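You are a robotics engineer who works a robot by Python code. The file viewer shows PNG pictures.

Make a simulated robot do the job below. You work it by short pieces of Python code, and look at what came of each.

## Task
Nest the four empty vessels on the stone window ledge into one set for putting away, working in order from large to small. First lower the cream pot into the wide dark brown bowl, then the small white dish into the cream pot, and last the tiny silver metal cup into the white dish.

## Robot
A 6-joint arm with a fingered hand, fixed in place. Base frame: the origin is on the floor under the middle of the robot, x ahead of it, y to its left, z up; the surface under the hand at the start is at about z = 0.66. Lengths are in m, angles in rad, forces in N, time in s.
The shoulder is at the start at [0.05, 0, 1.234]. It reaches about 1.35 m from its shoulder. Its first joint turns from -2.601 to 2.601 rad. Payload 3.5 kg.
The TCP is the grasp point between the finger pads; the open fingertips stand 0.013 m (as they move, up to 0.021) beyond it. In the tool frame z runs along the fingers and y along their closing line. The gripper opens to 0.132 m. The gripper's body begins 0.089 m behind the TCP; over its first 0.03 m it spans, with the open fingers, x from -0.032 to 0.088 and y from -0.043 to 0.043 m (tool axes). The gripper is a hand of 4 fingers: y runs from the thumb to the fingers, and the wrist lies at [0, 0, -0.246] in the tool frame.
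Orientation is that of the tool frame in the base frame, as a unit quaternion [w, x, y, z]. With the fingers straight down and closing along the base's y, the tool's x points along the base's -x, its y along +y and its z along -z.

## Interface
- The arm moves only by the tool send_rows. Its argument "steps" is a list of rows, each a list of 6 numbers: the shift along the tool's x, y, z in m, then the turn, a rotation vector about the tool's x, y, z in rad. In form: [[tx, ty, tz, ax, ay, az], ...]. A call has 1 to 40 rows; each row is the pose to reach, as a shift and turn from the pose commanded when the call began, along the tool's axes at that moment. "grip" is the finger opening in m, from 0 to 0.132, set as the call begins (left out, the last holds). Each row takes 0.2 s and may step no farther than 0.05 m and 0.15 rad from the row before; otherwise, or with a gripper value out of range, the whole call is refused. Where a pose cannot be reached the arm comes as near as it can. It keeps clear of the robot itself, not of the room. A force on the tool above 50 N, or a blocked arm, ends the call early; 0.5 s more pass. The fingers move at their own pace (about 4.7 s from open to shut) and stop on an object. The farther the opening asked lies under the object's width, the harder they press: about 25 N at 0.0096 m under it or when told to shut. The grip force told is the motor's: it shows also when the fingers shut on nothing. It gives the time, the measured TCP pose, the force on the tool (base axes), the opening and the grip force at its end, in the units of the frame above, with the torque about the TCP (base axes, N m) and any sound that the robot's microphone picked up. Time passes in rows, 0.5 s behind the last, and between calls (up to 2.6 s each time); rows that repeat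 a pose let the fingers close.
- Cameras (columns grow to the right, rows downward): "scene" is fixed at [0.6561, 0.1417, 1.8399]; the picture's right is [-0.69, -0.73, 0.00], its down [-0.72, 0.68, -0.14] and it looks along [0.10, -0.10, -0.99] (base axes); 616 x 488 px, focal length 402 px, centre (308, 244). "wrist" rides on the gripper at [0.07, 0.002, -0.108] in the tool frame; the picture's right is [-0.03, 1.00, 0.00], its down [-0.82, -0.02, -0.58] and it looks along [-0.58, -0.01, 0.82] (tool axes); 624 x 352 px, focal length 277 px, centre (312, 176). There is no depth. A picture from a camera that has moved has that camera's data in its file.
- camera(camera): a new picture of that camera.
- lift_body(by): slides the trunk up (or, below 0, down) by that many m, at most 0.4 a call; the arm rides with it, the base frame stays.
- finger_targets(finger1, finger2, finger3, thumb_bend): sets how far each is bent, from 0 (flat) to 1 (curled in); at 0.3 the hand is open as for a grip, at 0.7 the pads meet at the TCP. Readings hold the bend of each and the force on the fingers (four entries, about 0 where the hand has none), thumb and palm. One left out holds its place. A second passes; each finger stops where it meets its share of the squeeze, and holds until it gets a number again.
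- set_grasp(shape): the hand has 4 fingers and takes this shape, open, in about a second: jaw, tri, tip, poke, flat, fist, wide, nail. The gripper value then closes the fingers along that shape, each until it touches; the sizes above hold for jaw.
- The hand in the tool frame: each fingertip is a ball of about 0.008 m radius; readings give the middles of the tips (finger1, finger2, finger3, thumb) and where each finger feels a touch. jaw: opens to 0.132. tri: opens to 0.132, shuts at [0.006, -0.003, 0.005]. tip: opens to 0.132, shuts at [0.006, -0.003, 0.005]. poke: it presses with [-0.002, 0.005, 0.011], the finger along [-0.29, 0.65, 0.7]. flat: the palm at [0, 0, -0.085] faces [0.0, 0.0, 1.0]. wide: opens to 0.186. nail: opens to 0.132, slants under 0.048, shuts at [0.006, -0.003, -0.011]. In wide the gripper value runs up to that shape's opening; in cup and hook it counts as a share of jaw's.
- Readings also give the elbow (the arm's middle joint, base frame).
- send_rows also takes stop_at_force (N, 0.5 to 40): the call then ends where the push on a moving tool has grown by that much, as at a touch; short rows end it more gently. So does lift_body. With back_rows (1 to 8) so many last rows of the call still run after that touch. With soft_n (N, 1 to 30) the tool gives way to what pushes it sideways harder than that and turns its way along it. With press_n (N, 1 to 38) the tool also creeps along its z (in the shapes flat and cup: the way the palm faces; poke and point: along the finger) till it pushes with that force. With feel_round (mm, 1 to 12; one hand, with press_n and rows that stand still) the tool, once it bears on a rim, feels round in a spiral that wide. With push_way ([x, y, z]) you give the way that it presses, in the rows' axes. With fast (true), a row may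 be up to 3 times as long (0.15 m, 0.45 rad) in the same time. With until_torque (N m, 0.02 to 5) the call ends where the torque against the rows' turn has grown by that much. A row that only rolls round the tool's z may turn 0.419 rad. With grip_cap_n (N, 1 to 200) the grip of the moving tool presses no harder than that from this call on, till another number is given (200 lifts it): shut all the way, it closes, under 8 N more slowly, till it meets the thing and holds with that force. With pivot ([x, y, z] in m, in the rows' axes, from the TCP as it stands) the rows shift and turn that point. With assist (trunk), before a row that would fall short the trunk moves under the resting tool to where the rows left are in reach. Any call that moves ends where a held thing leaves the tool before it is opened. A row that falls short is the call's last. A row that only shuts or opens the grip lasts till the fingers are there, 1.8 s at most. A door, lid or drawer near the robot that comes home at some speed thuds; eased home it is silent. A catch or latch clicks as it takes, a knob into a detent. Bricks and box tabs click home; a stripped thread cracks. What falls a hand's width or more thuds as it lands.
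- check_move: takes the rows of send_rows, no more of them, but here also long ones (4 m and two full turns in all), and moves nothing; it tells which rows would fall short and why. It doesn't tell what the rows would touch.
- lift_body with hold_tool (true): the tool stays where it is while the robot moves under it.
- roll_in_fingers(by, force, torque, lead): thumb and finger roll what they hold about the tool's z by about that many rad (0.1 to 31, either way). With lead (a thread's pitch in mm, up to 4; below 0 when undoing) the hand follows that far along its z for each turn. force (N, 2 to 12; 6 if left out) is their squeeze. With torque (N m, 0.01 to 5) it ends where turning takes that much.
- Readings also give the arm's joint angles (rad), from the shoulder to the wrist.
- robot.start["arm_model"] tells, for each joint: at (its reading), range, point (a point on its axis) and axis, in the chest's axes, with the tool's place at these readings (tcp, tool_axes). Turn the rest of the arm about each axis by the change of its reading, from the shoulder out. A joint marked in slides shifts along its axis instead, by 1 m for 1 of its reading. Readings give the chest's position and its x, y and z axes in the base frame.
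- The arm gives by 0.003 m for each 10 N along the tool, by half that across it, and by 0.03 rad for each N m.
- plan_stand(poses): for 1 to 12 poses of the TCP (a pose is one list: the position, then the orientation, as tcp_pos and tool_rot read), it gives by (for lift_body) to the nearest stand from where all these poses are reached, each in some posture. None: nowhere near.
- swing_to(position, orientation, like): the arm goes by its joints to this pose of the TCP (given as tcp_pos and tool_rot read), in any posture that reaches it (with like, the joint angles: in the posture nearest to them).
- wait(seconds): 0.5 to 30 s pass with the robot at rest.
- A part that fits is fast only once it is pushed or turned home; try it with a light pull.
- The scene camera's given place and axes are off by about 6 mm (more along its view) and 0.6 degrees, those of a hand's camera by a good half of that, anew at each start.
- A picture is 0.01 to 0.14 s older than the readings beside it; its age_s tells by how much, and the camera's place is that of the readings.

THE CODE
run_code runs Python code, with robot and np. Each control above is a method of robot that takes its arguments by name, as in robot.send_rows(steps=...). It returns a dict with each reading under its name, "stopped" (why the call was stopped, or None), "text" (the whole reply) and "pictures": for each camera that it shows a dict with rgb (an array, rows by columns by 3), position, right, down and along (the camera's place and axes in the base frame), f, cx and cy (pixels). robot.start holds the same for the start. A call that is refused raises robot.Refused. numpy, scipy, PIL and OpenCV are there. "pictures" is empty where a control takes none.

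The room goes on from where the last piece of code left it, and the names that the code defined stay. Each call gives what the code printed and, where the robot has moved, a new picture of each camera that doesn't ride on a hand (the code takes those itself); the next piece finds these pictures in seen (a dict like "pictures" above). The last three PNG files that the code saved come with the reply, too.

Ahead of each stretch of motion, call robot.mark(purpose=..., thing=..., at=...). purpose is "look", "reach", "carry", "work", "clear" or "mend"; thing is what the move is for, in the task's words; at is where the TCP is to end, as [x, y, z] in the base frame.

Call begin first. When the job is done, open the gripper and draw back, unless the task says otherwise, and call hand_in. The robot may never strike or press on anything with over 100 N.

Request:
begin()

```text
The code runs in /workdir/runs/start0.
time: 0.0
tcp_pos: [0.6636, -0.4594, 0.9874]
tool_rot: [0.001, 0.001, 1.0, 0.001]
wrist_force: [-0.4, -0.4, -0.3]
moment: [-0.01, 0.01, -0.02]
grip_width: 0.1319
grasp_force: 0.0
shape: jaw
bend: [0.3, 0.3, 0.3, 0.3]
finger forces: [0.1, 0.1, 0.0, 0.0, 0.0, 0.1]
fingertips: [[0.0186, 0.0738, 0.0046], [-0.0178, 0.0739, 0.0049], [-0.0173, -0.0736, 0.0044], [0.0181, -0.0737, 0.0057]]
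joint angles: [0.642, 0.0, 0.143, 0.145, 0.0, -1.571, -2.213]
elbow: [0.5832, -0.4004, 1.2326]
trunk travel left (down, up): [-0.899, 0.071]
chest position: [-0.0006, 0.0001, 1.2342]
chest axes: [[1.0, 0.0, 0.0], [0.0, 1.0, 0.0], [0.0, 0.0, 1.0]]
at 0 s; pictures: scene
```

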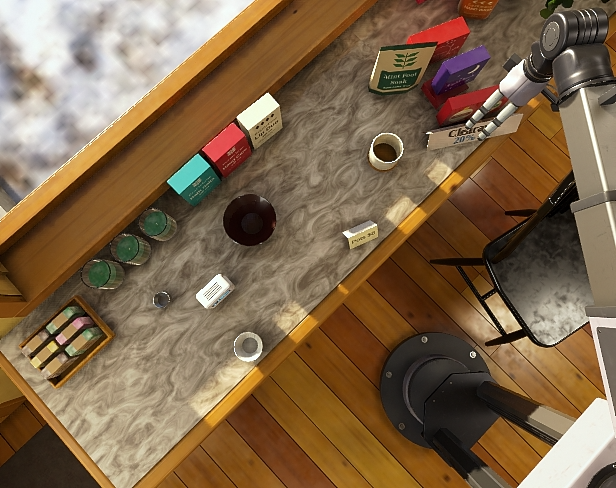

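```python
from PIL import Image
import cv2
print(robot.start.keys())
print(robot.start['arm_model'])
s=robot.start['pictures']['scene']
print({k:v for k,v in s.items() if k!='rgb'})
Image.fromarray(s['rgb']).resize((1848,1464),Image.LANCZOS).save('s.png')
r=robot.camera(camera='wrist')
w=r['pictures']['wrist']
print({k:v for k,v in w.items() if k!='rgb'})
Image.fromarray(w['rgb']).resize((1248,704),Image.LANCZOS).save('w.png')
def ray(c,u,v):
    d=np.array(c['along'])+np.array(c['right'])*(u-c['cx'])/c['f']+np.array(c['down'])*(v-c['cy'])/c['f']
    return np.array(c['position']),d
def hit(c,u,v,z):
    p,d=ray(c,u,v); return p+d*(z-p[2])/d[2]
def proj(c,P):
    q=np.array(P)-np.array(c['position']); z=q@np.array(c['along'])
    return np.stack([c['cx']+c['f']*(q@np.array(c['right']))/z, c['cy']+c['f']*(q@np.array(c['down']))/z],-1)
for n,(u,v) in dict(bowl=(249.5,220),pot=(386,151),dish=(248,346),cup=(162,299)).items():
    print(n,hit(s,u,v,0.66),hit(s,u,v,0.72))
```

```text
dict_keys(['stopped', 'text', 'time', 'tcp_pos', 'tool_rot', 'wrist_force', 'moment', 'grip_width', 'grasp_force', 'shape', 'bend', 'finger forces', 'fingertips', 'joint angles', 'elbow', 'trunk travel left (down, up)', 'chest position', 'chest axes', 'pictures', 'arm_model'])
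{'at': [0.6428, 0.0, 0.14224, 0.14469, 0.0, -1.5708, -2.2136], 'range': [[-2.56563, 2.56563], [0.0, 0.0], [0.0, 0.31416], [0.0, 0.31416], [-2.86234, 2.86234], [-2.00713, 2.00713], [-3.00197, 3.00197]], 'point': [[0.05, 0.0, -0.11], [0.05, 0.0, 0.0], [0.4521, -0.3011, 0.0], [0.5839, -0.3998, 0.0], [0.5839, -0.3998, 0.0], [0.6639, -0.4598, 0.0], [0.6639, -0.4598, -0.065]], 'axis': [[0.0, 0.0, -1.0], [0.0, 0.0, 0.0], [0.8004, -0.5994, 0.0], [0.8004, -0.5994, 0.0], [0.8004, -0.5994, 0.0], [-0.5994, -0.8004, 0.0], [-0.0001, 0.0, -1.0]], 'slides': [False, False, True, True, False, False, False], 'tcp': [0.6639, -0.4598, -0.2463], 'tool_axes': [[-1.0, -0.0001, 0.0001], [-0.0001, 1.0, 0.0], [-0.0001, 0.0, -1.0]]}
{'position': array([0.6561, 0.1417, 1.8399]), 'right': array([-0.6861, -0.7276,  0.    ]), 'down': array([-0.7203,  0.6792, -0.1413]), 'along': array([ 0.1028, -0.0969, -0.99  ]), 'f': 401.6, 'cx': 308.0, 'cy': 244.0, 'age_s': 0.113}
{'position': array([ 0.5948, -0.4581,  1.0947]), 'right': array([ 2.540e-02,  9.997e-01, -9.000e-04]), 'down': array([ 0.8158, -0.0202,  0.578 ]), 'along': array([ 0.5778, -0.0154, -0.8161]), 'f': 277.3, 'cx': 312.0, 'cy': 176.0, 'age_s': 0.12}
bowl [0.9515549  0.10383224 0.66      ] [0.9365305  0.10575788 0.72      ]
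pot [ 0.82415423 -0.34577806  0.66      ] [ 0.81560837 -0.32098894  0.72      ]
dish [0.68181711 0.35368098 0.66      ] [0.68050935 0.34290137 0.72      ]
cup [0.95252953 0.4463728  0.66      ] [0.93745557 0.43087965 0.72      ]
at 0 s; pictures: s.png, w.png
```

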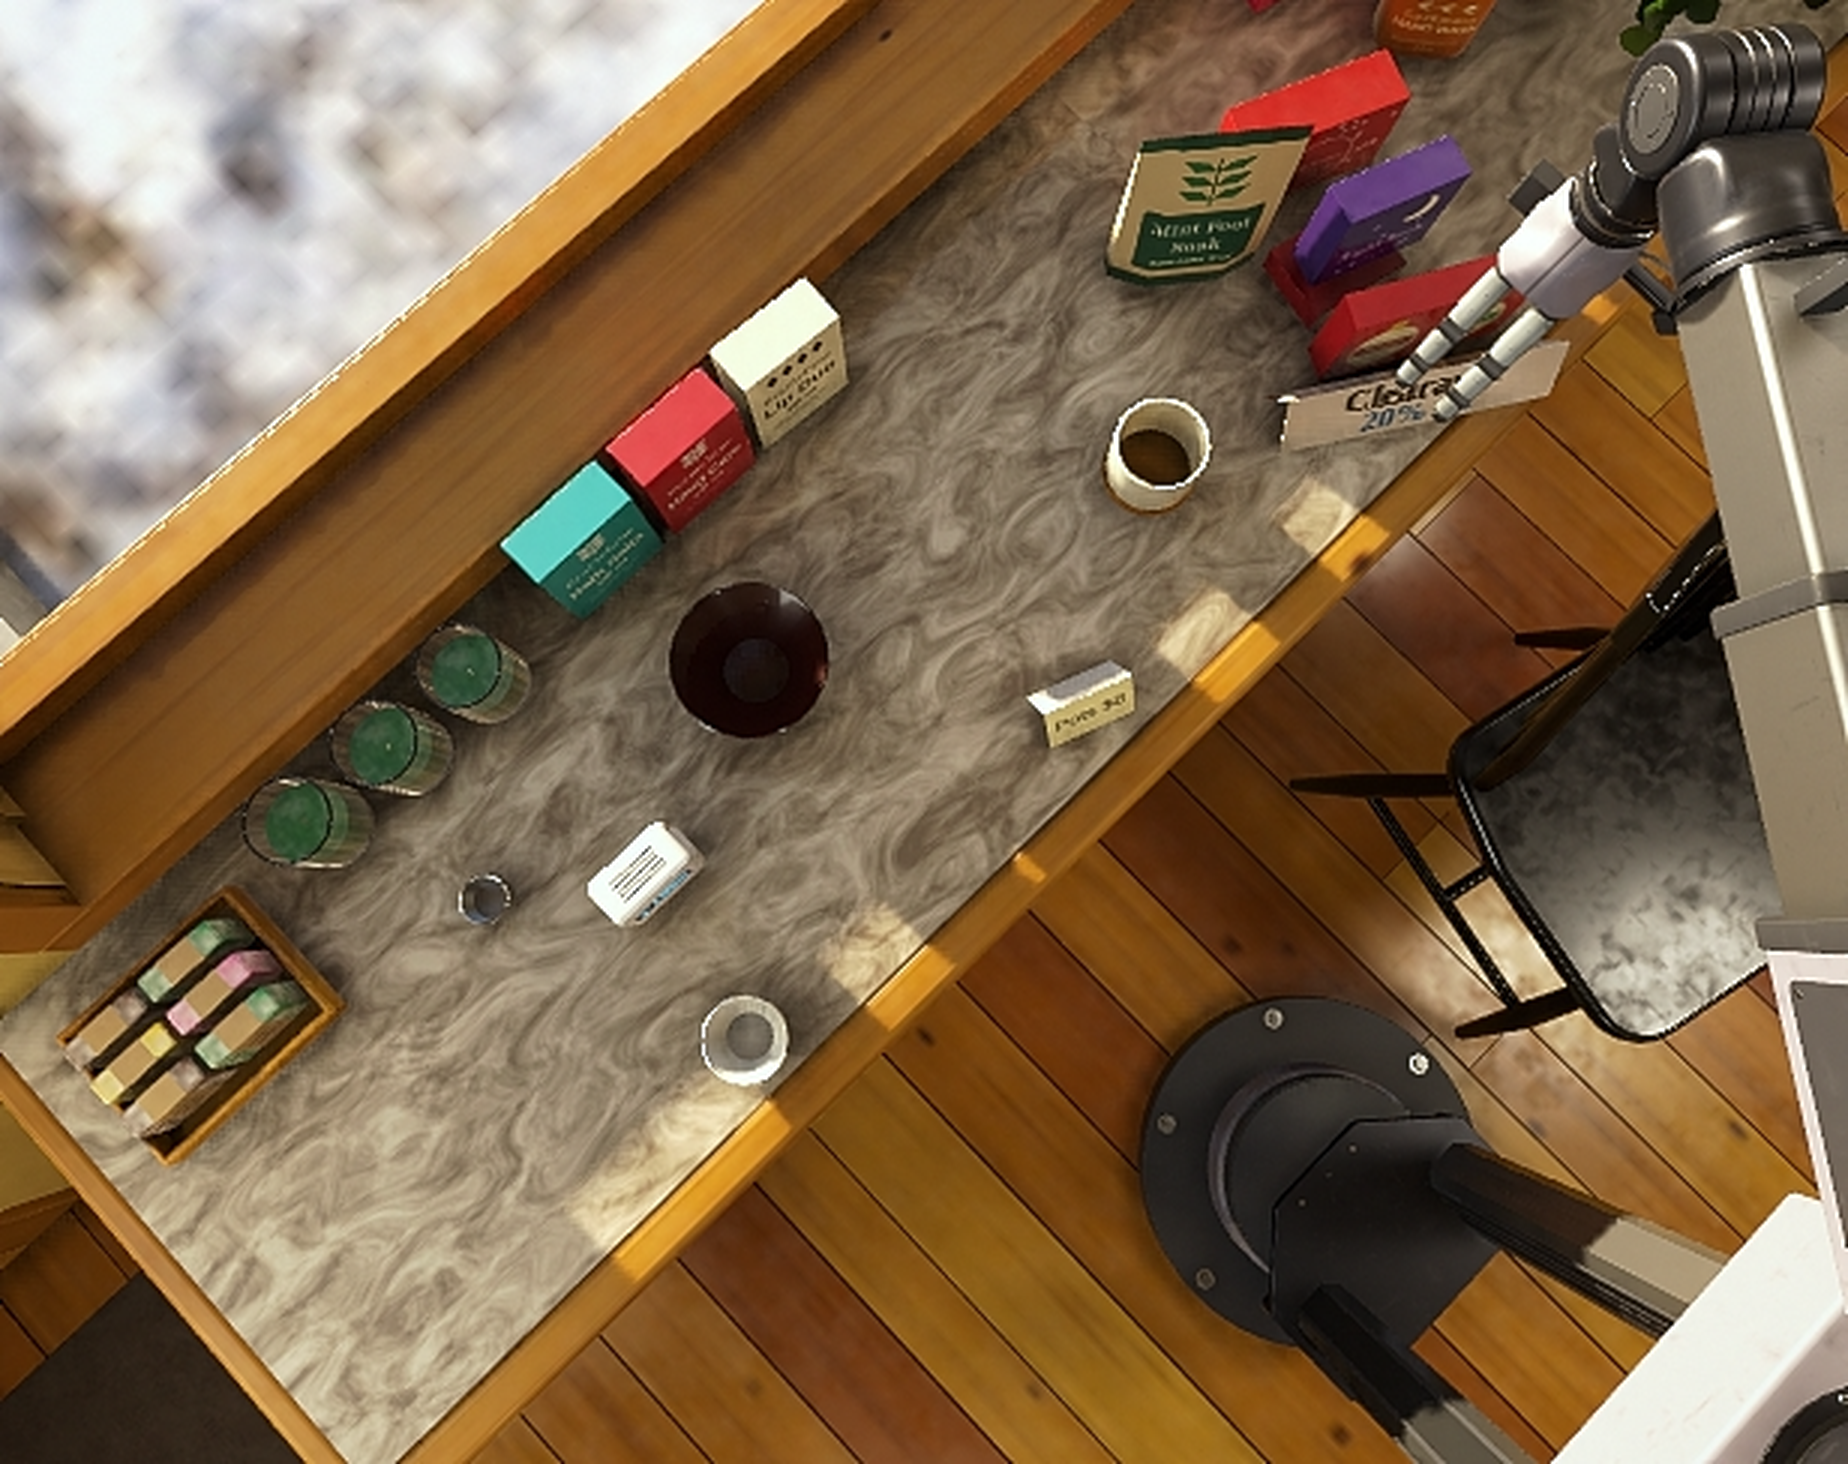

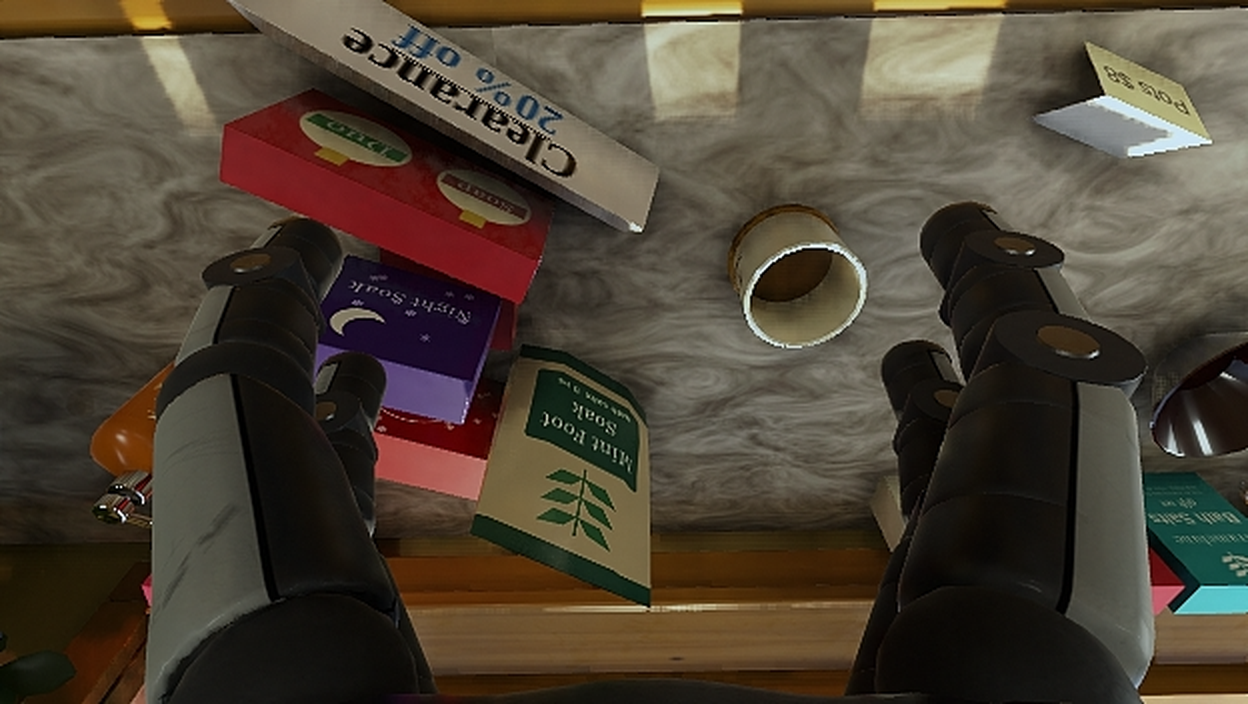

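```python
def crop(c,u,v,h,k=10,gam=1.0):
    im=Image.fromarray((255*(c['rgb']/255.)**gam).astype(np.uint8))
    return im.crop((u-h,v-h,u+h,v+h)).resize((2*h*k,2*h*k),Image.BICUBIC)
def tile(ims,n):
    w_=max(i.width for i in ims);h_=max(i.height for i in ims)
    o=Image.new('RGB',(w_*n,h_*((len(ims)+n-1)//n)))
    for j,i in enumerate(ims): o.paste(i,(w_*(j%n),h_*(j//n)))
    return o
tile([crop(s,250,220,35,gam=0.6),crop(s,386,151,35),crop(s,248,346,35),crop(s,162,299,35)],2).save('a.png')
tile([crop(w,399,138,50,8,0.8),crop(w,590,195,50,8,0.6)],2).save('b.png')
s0=s;w0=w
```

```text
at 0 s; pictures: a.png, b.png
```

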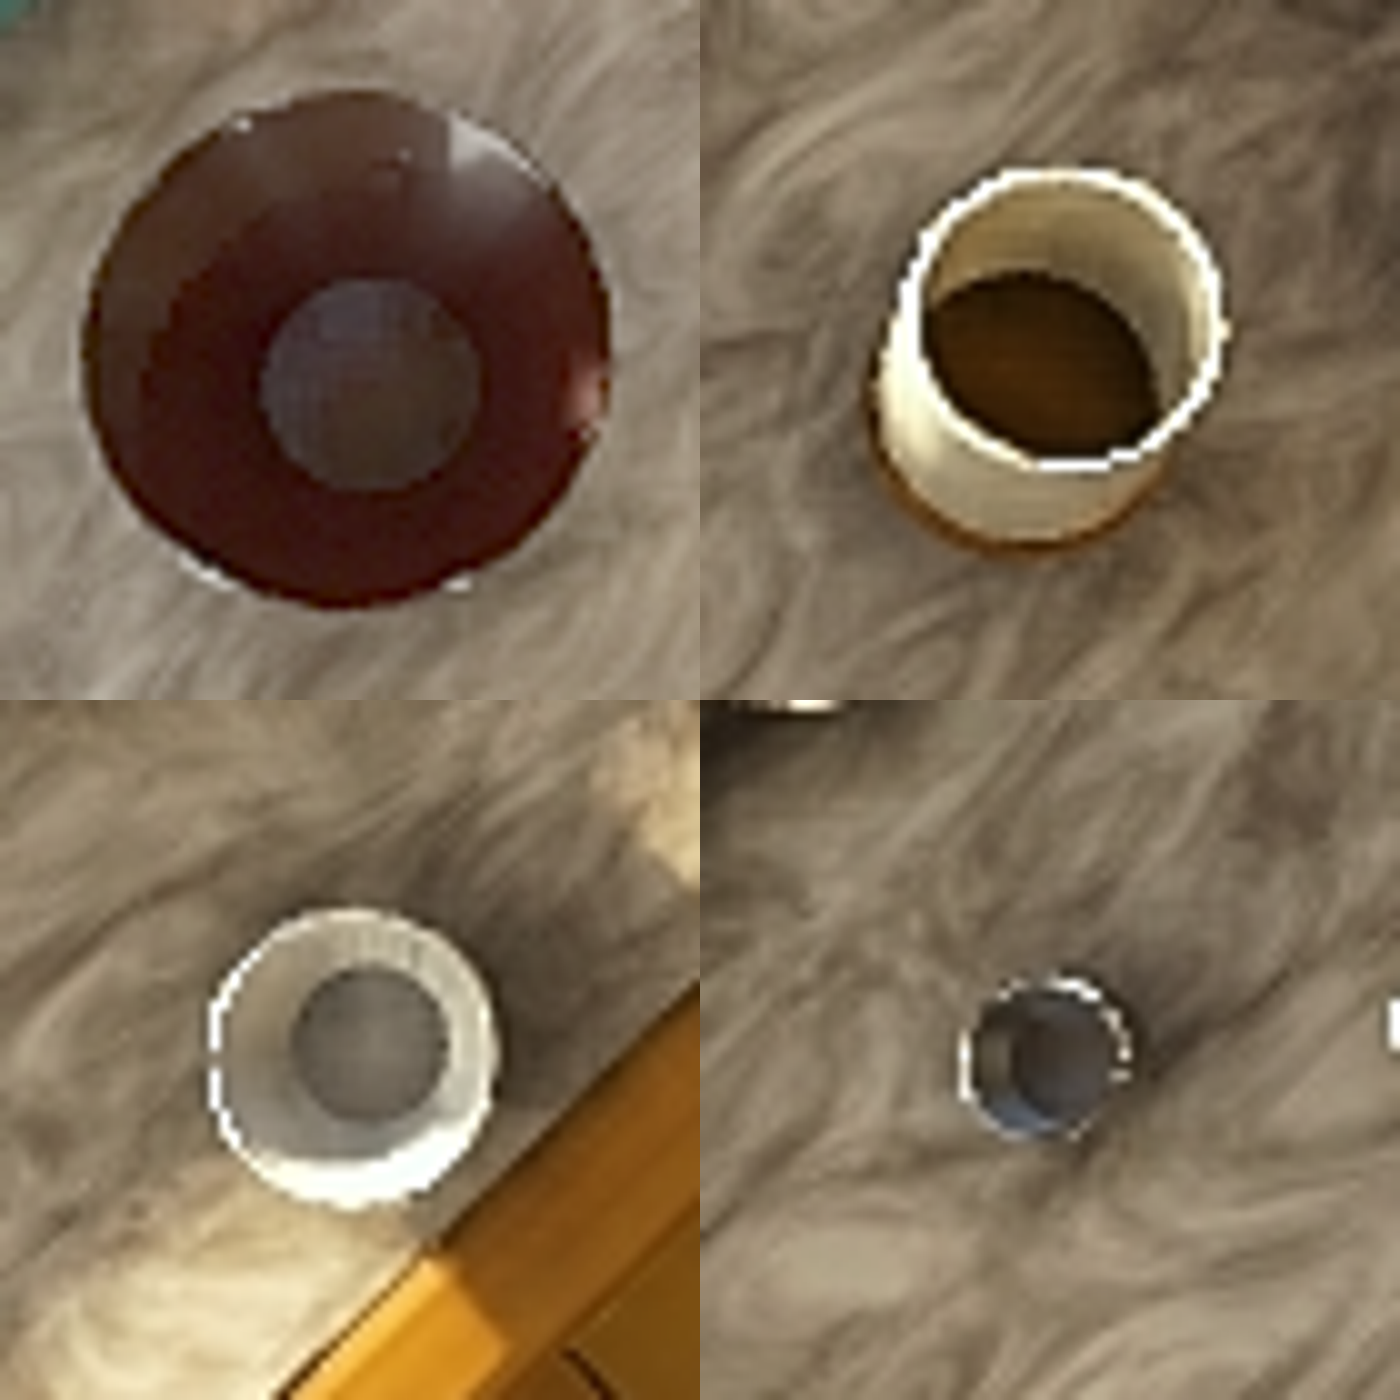

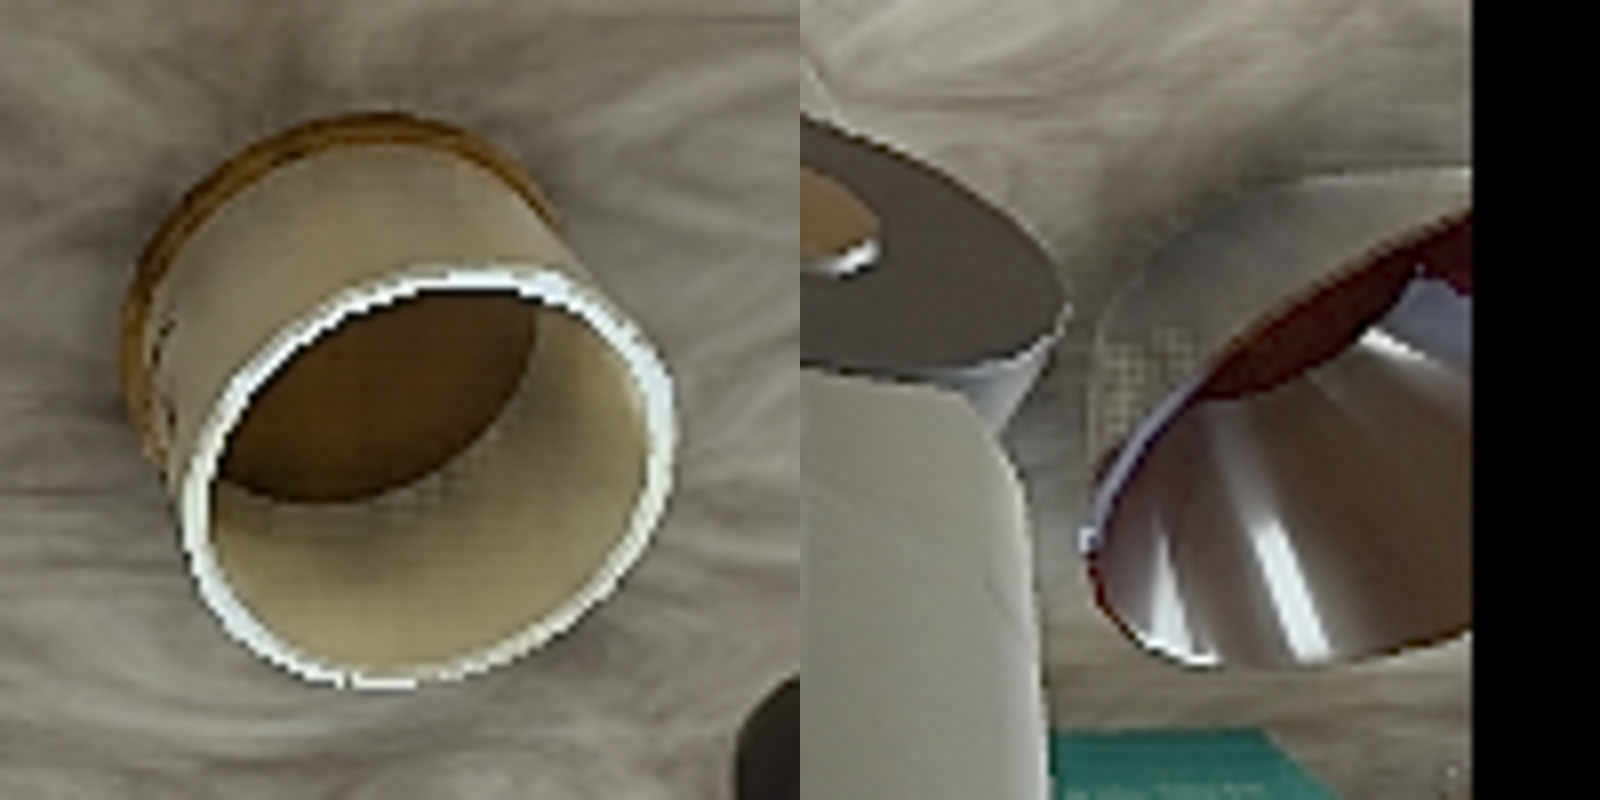

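```python
from scipy.optimize import least_squares
from scipy.spatial.transform import Rotation as Rot
def un(pts,u,v,h,k,off=(0,0)):
    p=(np.array(pts,float)-off)/k; return p+[u-h,v-h]
def circ(x,y,z,r,n=720):
    t=np.linspace(0,2*np.pi,n); return np.c_[x+r*np.cos(t),y+r*np.sin(t),np.full(n,z)]
def cres(c,pts,x,y,z,r):
    q=proj(c,circ(x,y,z,r)); out=[]
    for p in pts:
        i=np.argmin(((q[:-1]-p)**2).sum(1)); t=q[i+1]-q[i]; t/=np.linalg.norm(t)
        d=p-q[i]; out.append(d[0]*t[1]-d[1]*t[0])
    return np.array(out)
def fit(obs,x0,z=None):
    if z is None:
        f=lambda a:np.concatenate([cres(c,p,*a) for c,p in obs]); r=least_squares(f,x0,diff_step=1e-4); return r.x.round(4),np.sqrt(np.mean(r.fun**2)).round(2)
    f=lambda a:np.concatenate([cres(c,p,a[0],a[1],z,a[2]) for c,p in obs]); r=least_squares(f,[x0[0],x0[1],x0[3]],diff_step=1e-4); return np.r_[r.x[:2],z,r.x[2]].round(4),np.sqrt(np.mean(r.fun**2)).round(2)
pot_s=un([(1060,166),(1150,188),(1205,250),(1222,320),(1200,400),(1140,458),(1070,473),(990,452),(920,390),(902,310),(925,230),(985,180)],386,151,35,10,(700,0))
pot_w=un([(480,264),(570,280),(645,338),(678,420),(660,520),(590,610),(500,667),(390,690),(280,668),(205,600),(183,520),(205,420),(280,335),(380,282)],399,138,50,8)
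potin_w=un([(480,290),(560,307),(625,360),(648,430),(635,510),(570,598),(490,650),(390,672),(290,648),(228,590),(209,520),(230,430),(300,350),(390,303)],399,138,50,8)
print('pot rim',fit([(s0,pot_s),(w0,pot_w)],[.81,-.32,.74,.045]))
potf_s=un([(930,305),(975,280),(1030,272),(1090,290),(1135,335),(1157,400)],386,151,35,10,(700,0))
potf_w=un([(225,482),(270,498),(330,503),(400,485),(470,440),(520,380),(537,320)],399,138,50,8)
print('pot floor',fit([(s0,potf_s),(w0,potf_w)],[.81,-.32,.67,.04]))
potb_s=un([(868,380),(870,440),(905,510),(960,548),(1030,560),(1100,538),(1155,490)],386,151,35,10,(700,0))
potb_w=un([(135,430),(120,350),(140,265),(200,190),(290,132),(380,112),(470,130),(530,180)],399,138,50,8)
print('pot base',fit([(s0,potb_s),(w0,potb_w)],[.81,-.32,.67,.04]))
for z in (.72,.73,.74,.75):
    print(fit([(s0,pot_s)],[.81,-.32,.74,.045],z),fit([(w0,pot_w)],[.81,-.32,.74,.045],z),fit([(w0,potin_w)],[.81,-.32,.74,.045],z))
for z in (.65,.66,.67,.68):
    print(fit([(s0,potb_s)],[.81,-.32,.74,.045],z),fit([(w0,potb_w)],[.81,-.32,.74,.045],z),fit([(w0,potf_w)],[.81,-.32,.74,.045],z))
bowl_s=un([(350,88),(480,122),(575,215),(613,345),(580,480),(480,578),(345,612),(210,572),(115,475),(82,345),(120,210),(220,122)],250,220,35,10)
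bowl_w=un([(1465,208),(1370,255),(1270,320),(1180,395),(1110,475),(1085,550),(1110,620),(1180,660),(1270,668),(1380,658),(1465,635)],590,195,50,8,(800,0))
print('bowl',fit([(s0,bowl_s),(w0,bowl_w)],[.93,.1,.72,.07]))
bowlf_s=un([(370,278),(450,310),(480,385),(448,460),(370,492),(292,460),(260,385),(292,310)],250,220,35,10)
print('bowl floor',fit([(s0,bowlf_s)],[.93,.1,.72,.03],.665))
dish_s=un([(355,906),(455,947),(500,1055),(460,1162),(355,1207),(250,1163),(207,1055),(250,948)],248,346,35,10,(0,700))
dishf_s=un([(370,966),(427,990),(450,1045),(427,1100),(370,1123),(315,1100),(292,1045),(315,990)],248,346,35,10,(0,700))
cup_s=un([(1045,977),(1105,1000),(1130,1057),(1105,1117),(1045,1142),(985,1118),(959,1060),(985,1000)],162,299,35,10,(700,700))
for z in (.69,.7,.71,.72): print('dish',fit([(s0,dish_s)],[.68,.34,.7,.04],z),'cup',fit([(s0,cup_s)],[.94,.43,.7,.02],z))
print(fit([(s0,dishf_s)],[.68,.34,.7,.02],.665))
```

```text
pot rim (array([ 0.8133, -0.3255,  0.7224,  0.0472]), np.float64(1.42))
pot floor (array([ 0.8135, -0.3265,  0.6421,  0.0486]), np.float64(1.0))
pot base (array([ 0.8121, -0.3255,  0.6527,  0.0479]), np.float64(1.1))
(array([ 0.8203, -0.3306,  0.72  ,  0.0471]), np.float64(0.16)) (array([ 0.8129, -0.3238,  0.72  ,  0.0471]), np.float64(0.13)) (array([ 0.8129, -0.324 ,  0.72  ,  0.042 ]), np.float64(0.17))
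(array([ 0.8188, -0.3264,  0.73  ,  0.0467]), np.float64(0.16)) (array([ 0.8071, -0.3274,  0.73  ,  0.0459]), np.float64(0.13)) (array([ 0.8071, -0.3276,  0.73  ,  0.0409]), np.float64(0.17))
(array([ 0.8174, -0.3222,  0.74  ,  0.0463]), np.float64(0.16)) (array([ 0.8012, -0.331 ,  0.74  ,  0.0446]), np.float64(0.13)) (array([ 0.8013, -0.3311,  0.74  ,  0.0398]), np.float64(0.17))
(array([ 0.8159, -0.318 ,  0.75  ,  0.0458]), np.float64(0.16)) (array([ 0.7954, -0.3346,  0.75  ,  0.0434]), np.float64(0.13)) (array([ 0.7955, -0.3347,  0.75  ,  0.0387]), np.float64(0.17))
(array([ 0.818 , -0.3292,  0.65  ,  0.0477]), np.float64(0.12)) (array([ 0.8129, -0.3237,  0.65  ,  0.0489]), np.float64(0.27)) (array([ 0.8142, -0.3236,  0.65  ,  0.0421]), np.float64(0.1))
(array([ 0.8166, -0.3252,  0.66  ,  0.0473]), np.float64(0.12)) (array([ 0.808 , -0.3268,  0.66  ,  0.0478]), np.float64(0.27)) (array([ 0.8093, -0.3266,  0.66  ,  0.0412]), np.float64(0.1))
(array([ 0.8153, -0.3213,  0.67  ,  0.0469]), np.float64(0.12)) (array([ 0.8031, -0.3298,  0.67  ,  0.0467]), np.float64(0.27)) (array([ 0.8044, -0.3296,  0.67  ,  0.0402]), np.float64(0.1))
(array([ 0.8139, -0.3173,  0.68  ,  0.0465]), np.float64(0.12)) (array([ 0.7982, -0.3328,  0.68  ,  0.0456]), np.float64(0.27)) (array([ 0.7994, -0.3327,  0.68  ,  0.0393]), np.float64(0.1))
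bowl (array([0.9398, 0.1045, 0.704 , 0.076 ]), np.float64(0.45))
bowl floor (array([0.9374, 0.1055, 0.665 , 0.0326]), np.float64(0.07))
dish (array([0.6793, 0.3485, 0.69  , 0.041 ]), np.float64(0.16)) cup (array([0.9441, 0.4413, 0.69  , 0.0237]), np.float64(0.19))
dish (array([0.6791, 0.3467, 0.7   , 0.0407]), np.float64(0.16)) cup (array([0.9416, 0.4387, 0.7   , 0.0235]), np.float64(0.19))
dish (array([0.6789, 0.3449, 0.71  , 0.0403]), np.float64(0.16)) cup (array([0.9391, 0.4361, 0.71  , 0.0233]), np.float64(0.19))
dish (array([0.6787, 0.3431, 0.72  , 0.04  ]), np.float64(0.16)) cup (array([0.9366, 0.4335, 0.72  , 0.0231]), np.float64(0.19))
(array([0.6787, 0.3473, 0.665 , 0.0221]), np.float64(0.11))
at 0 s; pictures: none, as the robot has not moved
```

```python
def q2R(q): return Rot.from_quat([q[1],q[2],q[3],q[0]])
def R2q(R): q=R.as_quat(); return [q[3],q[0],q[1],q[2]]
R0=q2R([0,0,1,0])
print(robot.check_move(steps=[[-0.15,0.134,0.0,0,0,0],[-0.15,0.134,0.03,0,0,0],[-0.15,0.134,0.15,0,0,0],[-0.15,0.134,0.29,0,0,0]])['text'])
print(robot.plan_stand(poses=[[.813,-.325,.70,0,0,1,0],[.813,-.325,.80,0,0,1,0],[.94,.105,.72,0,0,1,0],[.68,.346,.68,0,0,1,0],[.94,.44,.67,0,0,1,0]])['text'])
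```

```text
would fall short: row 2, 3, 4 (row 2: the arm can't take that pose from this posture; short by 0.03 m and 0.0 rad; no clear posture reaches the last pose from here; with assist the robot looks for a place from which the rows are in reach)
fingertips at the last pose, as now bent (base frame): [[0.796, -0.252, 0.692], [0.832, -0.252, 0.692], [0.832, -0.4, 0.692], [0.796, -0.4, 0.692]]
by: None
at 0 s; pictures: scene
```

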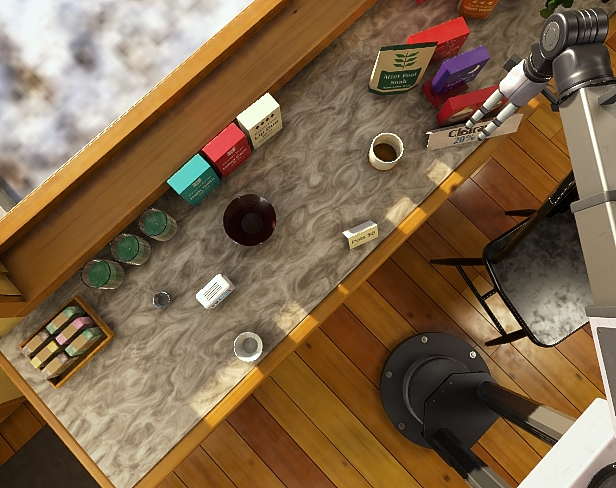

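```python
for dz in (0.002,0.005,0.01,0.02,-0.01):
    print(dz,robot.check_move(steps=[[0,0,dz,0,0,0]])['text'].split('\n')[0])
try: print(robot.check_move(steps=[[-0.15,0.134,0.1,0,0,0]],assist='trunk')['text'])
except Exception as e: print('E',e)
for p in [[.813,-.325,.70,0,0,1,0],[.813,-.325,.80,0,0,1,0],[.94,.105,.72,0,0,1,0],[.68,.346,.68,0,0,1,0],[.94,.44,.67,0,0,1,0]]:
    print(robot.plan_stand(poses=[p])['text'])
print([m for m in dir(robot) if not m.startswith('_')])
```

```text
0.002 every row is in reach
0.005 would fall short: row 1 (row 1: the arm can't take that pose from this posture; short by 0.005 m and 0.0 rad; no clear posture reaches the last pose from here; with assist the robot looks for a place from which the rows are in reach)
0.01 would fall short: row 1 (row 1: the arm can't take that pose from this posture; short by 0.01 m and 0.0 rad; no clear posture reaches the last pose from here; with assist the robot looks for a place from which the rows are in reach)
0.02 would fall short: row 1 (row 1: the arm can't take that pose from this posture; short by 0.02 m and 0.0 rad; no clear posture reaches the last pose from here; with assist the robot looks for a place from which the rows are in reach)
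-0.01 would fall short: row 1 (row 1: the arm can't take that pose from this posture; short by 0.01 m and 0.0 rad; no clear posture reaches the last pose from here; with assist the robot looks for a place from which the rows are in reach)
would fall short: row 1 (row 1: the arm can't take that pose from this posture; short by 0.222 m and 0.0 rad; the last pose is in reach with the trunk moved by -0.1 m; with assist the robot looks for a place from which the rows are in reach)
fingertips at the last pose, as now bent (base frame): [[0.796, -0.252, 0.882], [0.832, -0.252, 0.882], [0.832, -0.4, 0.882], [0.796, -0.4, 0.882]]
by: None
by: None
by: None
by: None
by: None
['Refused', 'start']
at 0 s; pictures: scene
```

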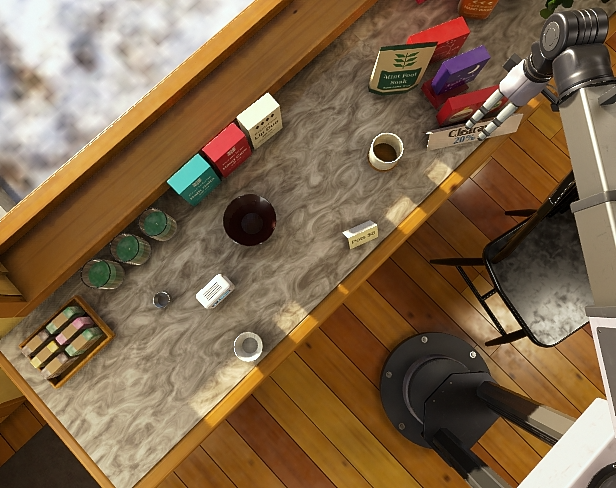

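```python
crop(s0,520,265,96,6,0.6).save('a.png')
for n,(u,v) in dict(l1=(432,261),l2=(505,213),l3=(486,344)).items(): print(n,hit(s0,u,v,0))
for n,(u,v) in dict(c1=(484,255),c2=(575,172),c3=(535,346)).items(): print(n,[hit(s0,u,v,z).round(3) for z in (.45,.6,.75,.9)])
def tri(obs):
    A=np.zeros((3,3));b=np.zeros(3)
    for c,u,v in obs:
        p,d=ray(c,u,v); d=d/np.linalg.norm(d); M=np.eye(3)-np.outer(d,d); A+=M;b+=M@p
    P=np.linalg.solve(A,b); return P.round(4),[ (proj(c,P)-[u,v]).round(1) for c,u,v in obs]
print('sign top',tri([(s0,1285/3,399/3),(w0,638/2,230/2)]))
print('sign foot',tri([(s0,1285/3,447/3),(w0,660/2,168/2)]))
print('pouch top',tri([(s0,1143/3,138/3),(w0,650/2,604/2)]))
print('price foot',tri([(s0,1134/3,711/3),(w0,1085/2,42/2)]))
print('price top',tri([(s0,1131/3,672/3),(w0,1105/2,95/2)]))
```

```text
l1 [ 0.39833476 -0.39920818  0.        ]
l2 [ 0.32130911 -0.80962716  0.        ]
l3 [-0.02706341 -0.30745736  0.        ]
c1 [array([ 0.352, -0.414,  0.45 ]), array([ 0.385, -0.354,  0.6  ]), array([ 0.417, -0.294,  0.75 ]), array([ 0.45 , -0.234,  0.9  ])]
c2 [array([ 0.333, -0.87 ,  0.45 ]), array([ 0.368, -0.761,  0.6  ]), array([ 0.403, -0.652,  0.75 ]), array([ 0.438, -0.543,  0.9  ])]
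c3 [array([ 0.022, -0.313,  0.45 ]), array([ 0.091, -0.264,  0.6  ]), array([ 0.159, -0.215,  0.75 ]), array([ 0.227, -0.166,  0.9  ])]
sign top (array([ 0.7661, -0.455 ,  0.7034]), [array([0.3, 2.1]), array([-1.9,  3.6])])
sign foot (array([ 0.7323, -0.437 ,  0.6686]), [array([0.7, 2.3]), array([-1.8,  4.6])])
pouch top (array([ 1.0079, -0.4529,  0.8587]), [array([-0.9,  2.5]), array([-2.8,  3. ])])
price foot (array([ 0.6504, -0.1404,  0.6567]), [array([0.1, 0.2]), array([-0.3,  0.6])])
price top (array([ 0.6769, -0.152 ,  0.7086]), [array([0.6, 0.9]), array([-1.5,  2.7])])
at 0 s; pictures: a.png
```

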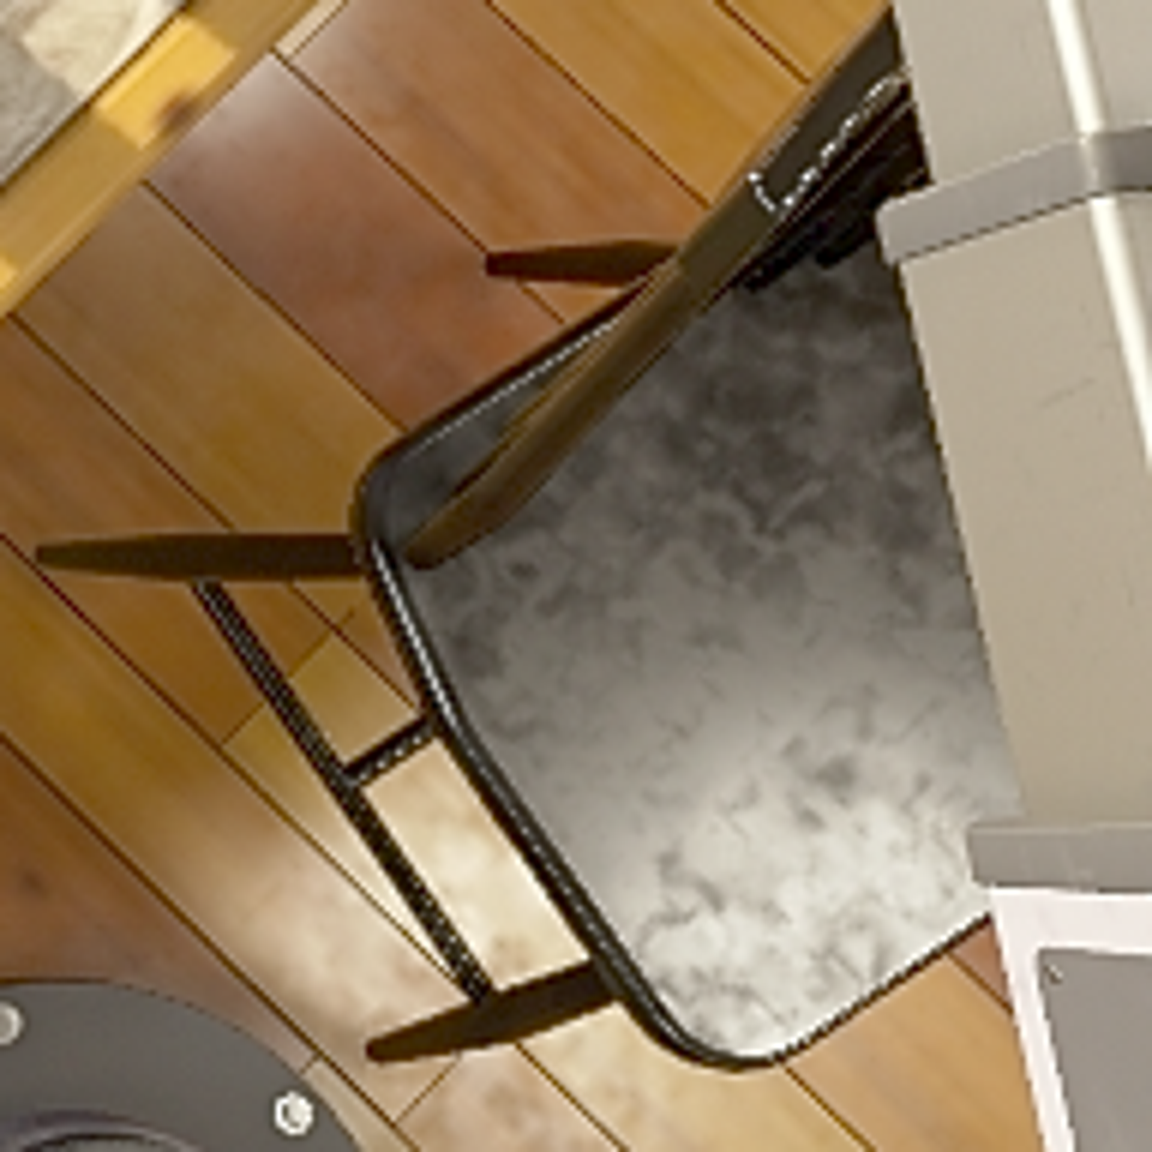

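```python
st=robot.start
def show(r,full=False):
    global st; st=r
    if full: print(r['text'])
    else: print({k:r.get(k) for k in ('time','stopped','tcp_pos','tool_rot','wrist_force','moment','grip_width','grasp_force','finger forces')})
    return r
yaw=0.0  # commanded turn about base z from the start orientation
def Ryaw(a): return Rot.from_rotvec([0,0,a])*R0
def level_rows(xy,newyaw,step=0.04,nmin=3):
    p=np.array(st['tcp_pos']); d=np.r_[np.array(xy)-p[:2],0]
    dt=Ryaw(yaw).inv().apply(d); da=-(newyaw-yaw)
    n=int(max(nmin,np.ceil(1.5*np.linalg.norm(d)/step),np.ceil(1.5*abs(da)/0.14)))
    t=np.arange(1,n+1)/n; e=3*t**2-2*t**3
    return [[float(dt[0]*k),float(dt[1]*k),0.,0.,0.,float(da*k)] for k in e]
def level(xy,newyaw=None,step=0.04,nmin=3,**kw):
    global yaw
    if newyaw is None: newyaw=yaw
    r=robot.send_rows(steps=level_rows(xy,newyaw,step,nmin),**kw); yaw=newyaw
    return show(r)
def wpic(name='w.png',gam=0.8):
    c=robot.camera(camera='wrist')['pictures']['wrist']
    Image.fromarray((255*(c['rgb']/255.)**gam).astype(np.uint8)).resize((1872,1056),Image.BICUBIC).save(name); return c
robot.mark(purpose='reach',thing='cream pot',at=[0.813,-0.325,0.70])
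level([0.813,-0.325])
w1=wpic('w1.png')
show(robot.lift_body(by=-0.19),True)
w2=wpic('w2.png')
```

```text
{'time': 2.1, 'stopped': None, 'tcp_pos': [0.8145, -0.3249, 0.9884], 'tool_rot': [0.001, 0.001, 1.0, 0.001], 'wrist_force': [-0.2, -0.1, -0.5], 'moment': [0.0, -0.03, 0.0], 'grip_width': 0.1319, 'grasp_force': 0.1, 'finger forces': [0.0, 0.1, 0.0, 0.0, 0.1, 0.0]}
time: 4.6
tcp_pos: [0.8136, -0.3253, 0.7971]
tool_rot: [0.001, 0.001, 1.0, 0.001]
wrist_force: [-0.1, -0.4, 0.6]
moment: [0.01, -0.01, -0.01]
grip_width: 0.1319
grasp_force: 0.1
shape: jaw
bend: [0.3, 0.3, 0.3, 0.3]
finger forces: [0.0, 0.1, 0.0, 0.0, 0.1, 0.1]
fingertips: [[0.0186, 0.0738, 0.0046], [-0.0178, 0.0739, 0.0049], [-0.0173, -0.0736, 0.0044], [0.0181, -0.0737, 0.0057]]
joint angles: [0.403, 0.0, 0.173, 0.176, 0.0, -1.571, -1.974]
elbow: [0.7199, -0.288, 1.0434]
trunk travel left (down, up): [-0.709, 0.261]
chest position: [-0.0009, 0.0002, 1.0431]
chest axes: [[1.0, 0.0, 0.0], [0.0, 1.0, 0.0], [0.0, 0.0, 1.0]]
at 5 s; pictures: scene, w1.png, w2.png
```

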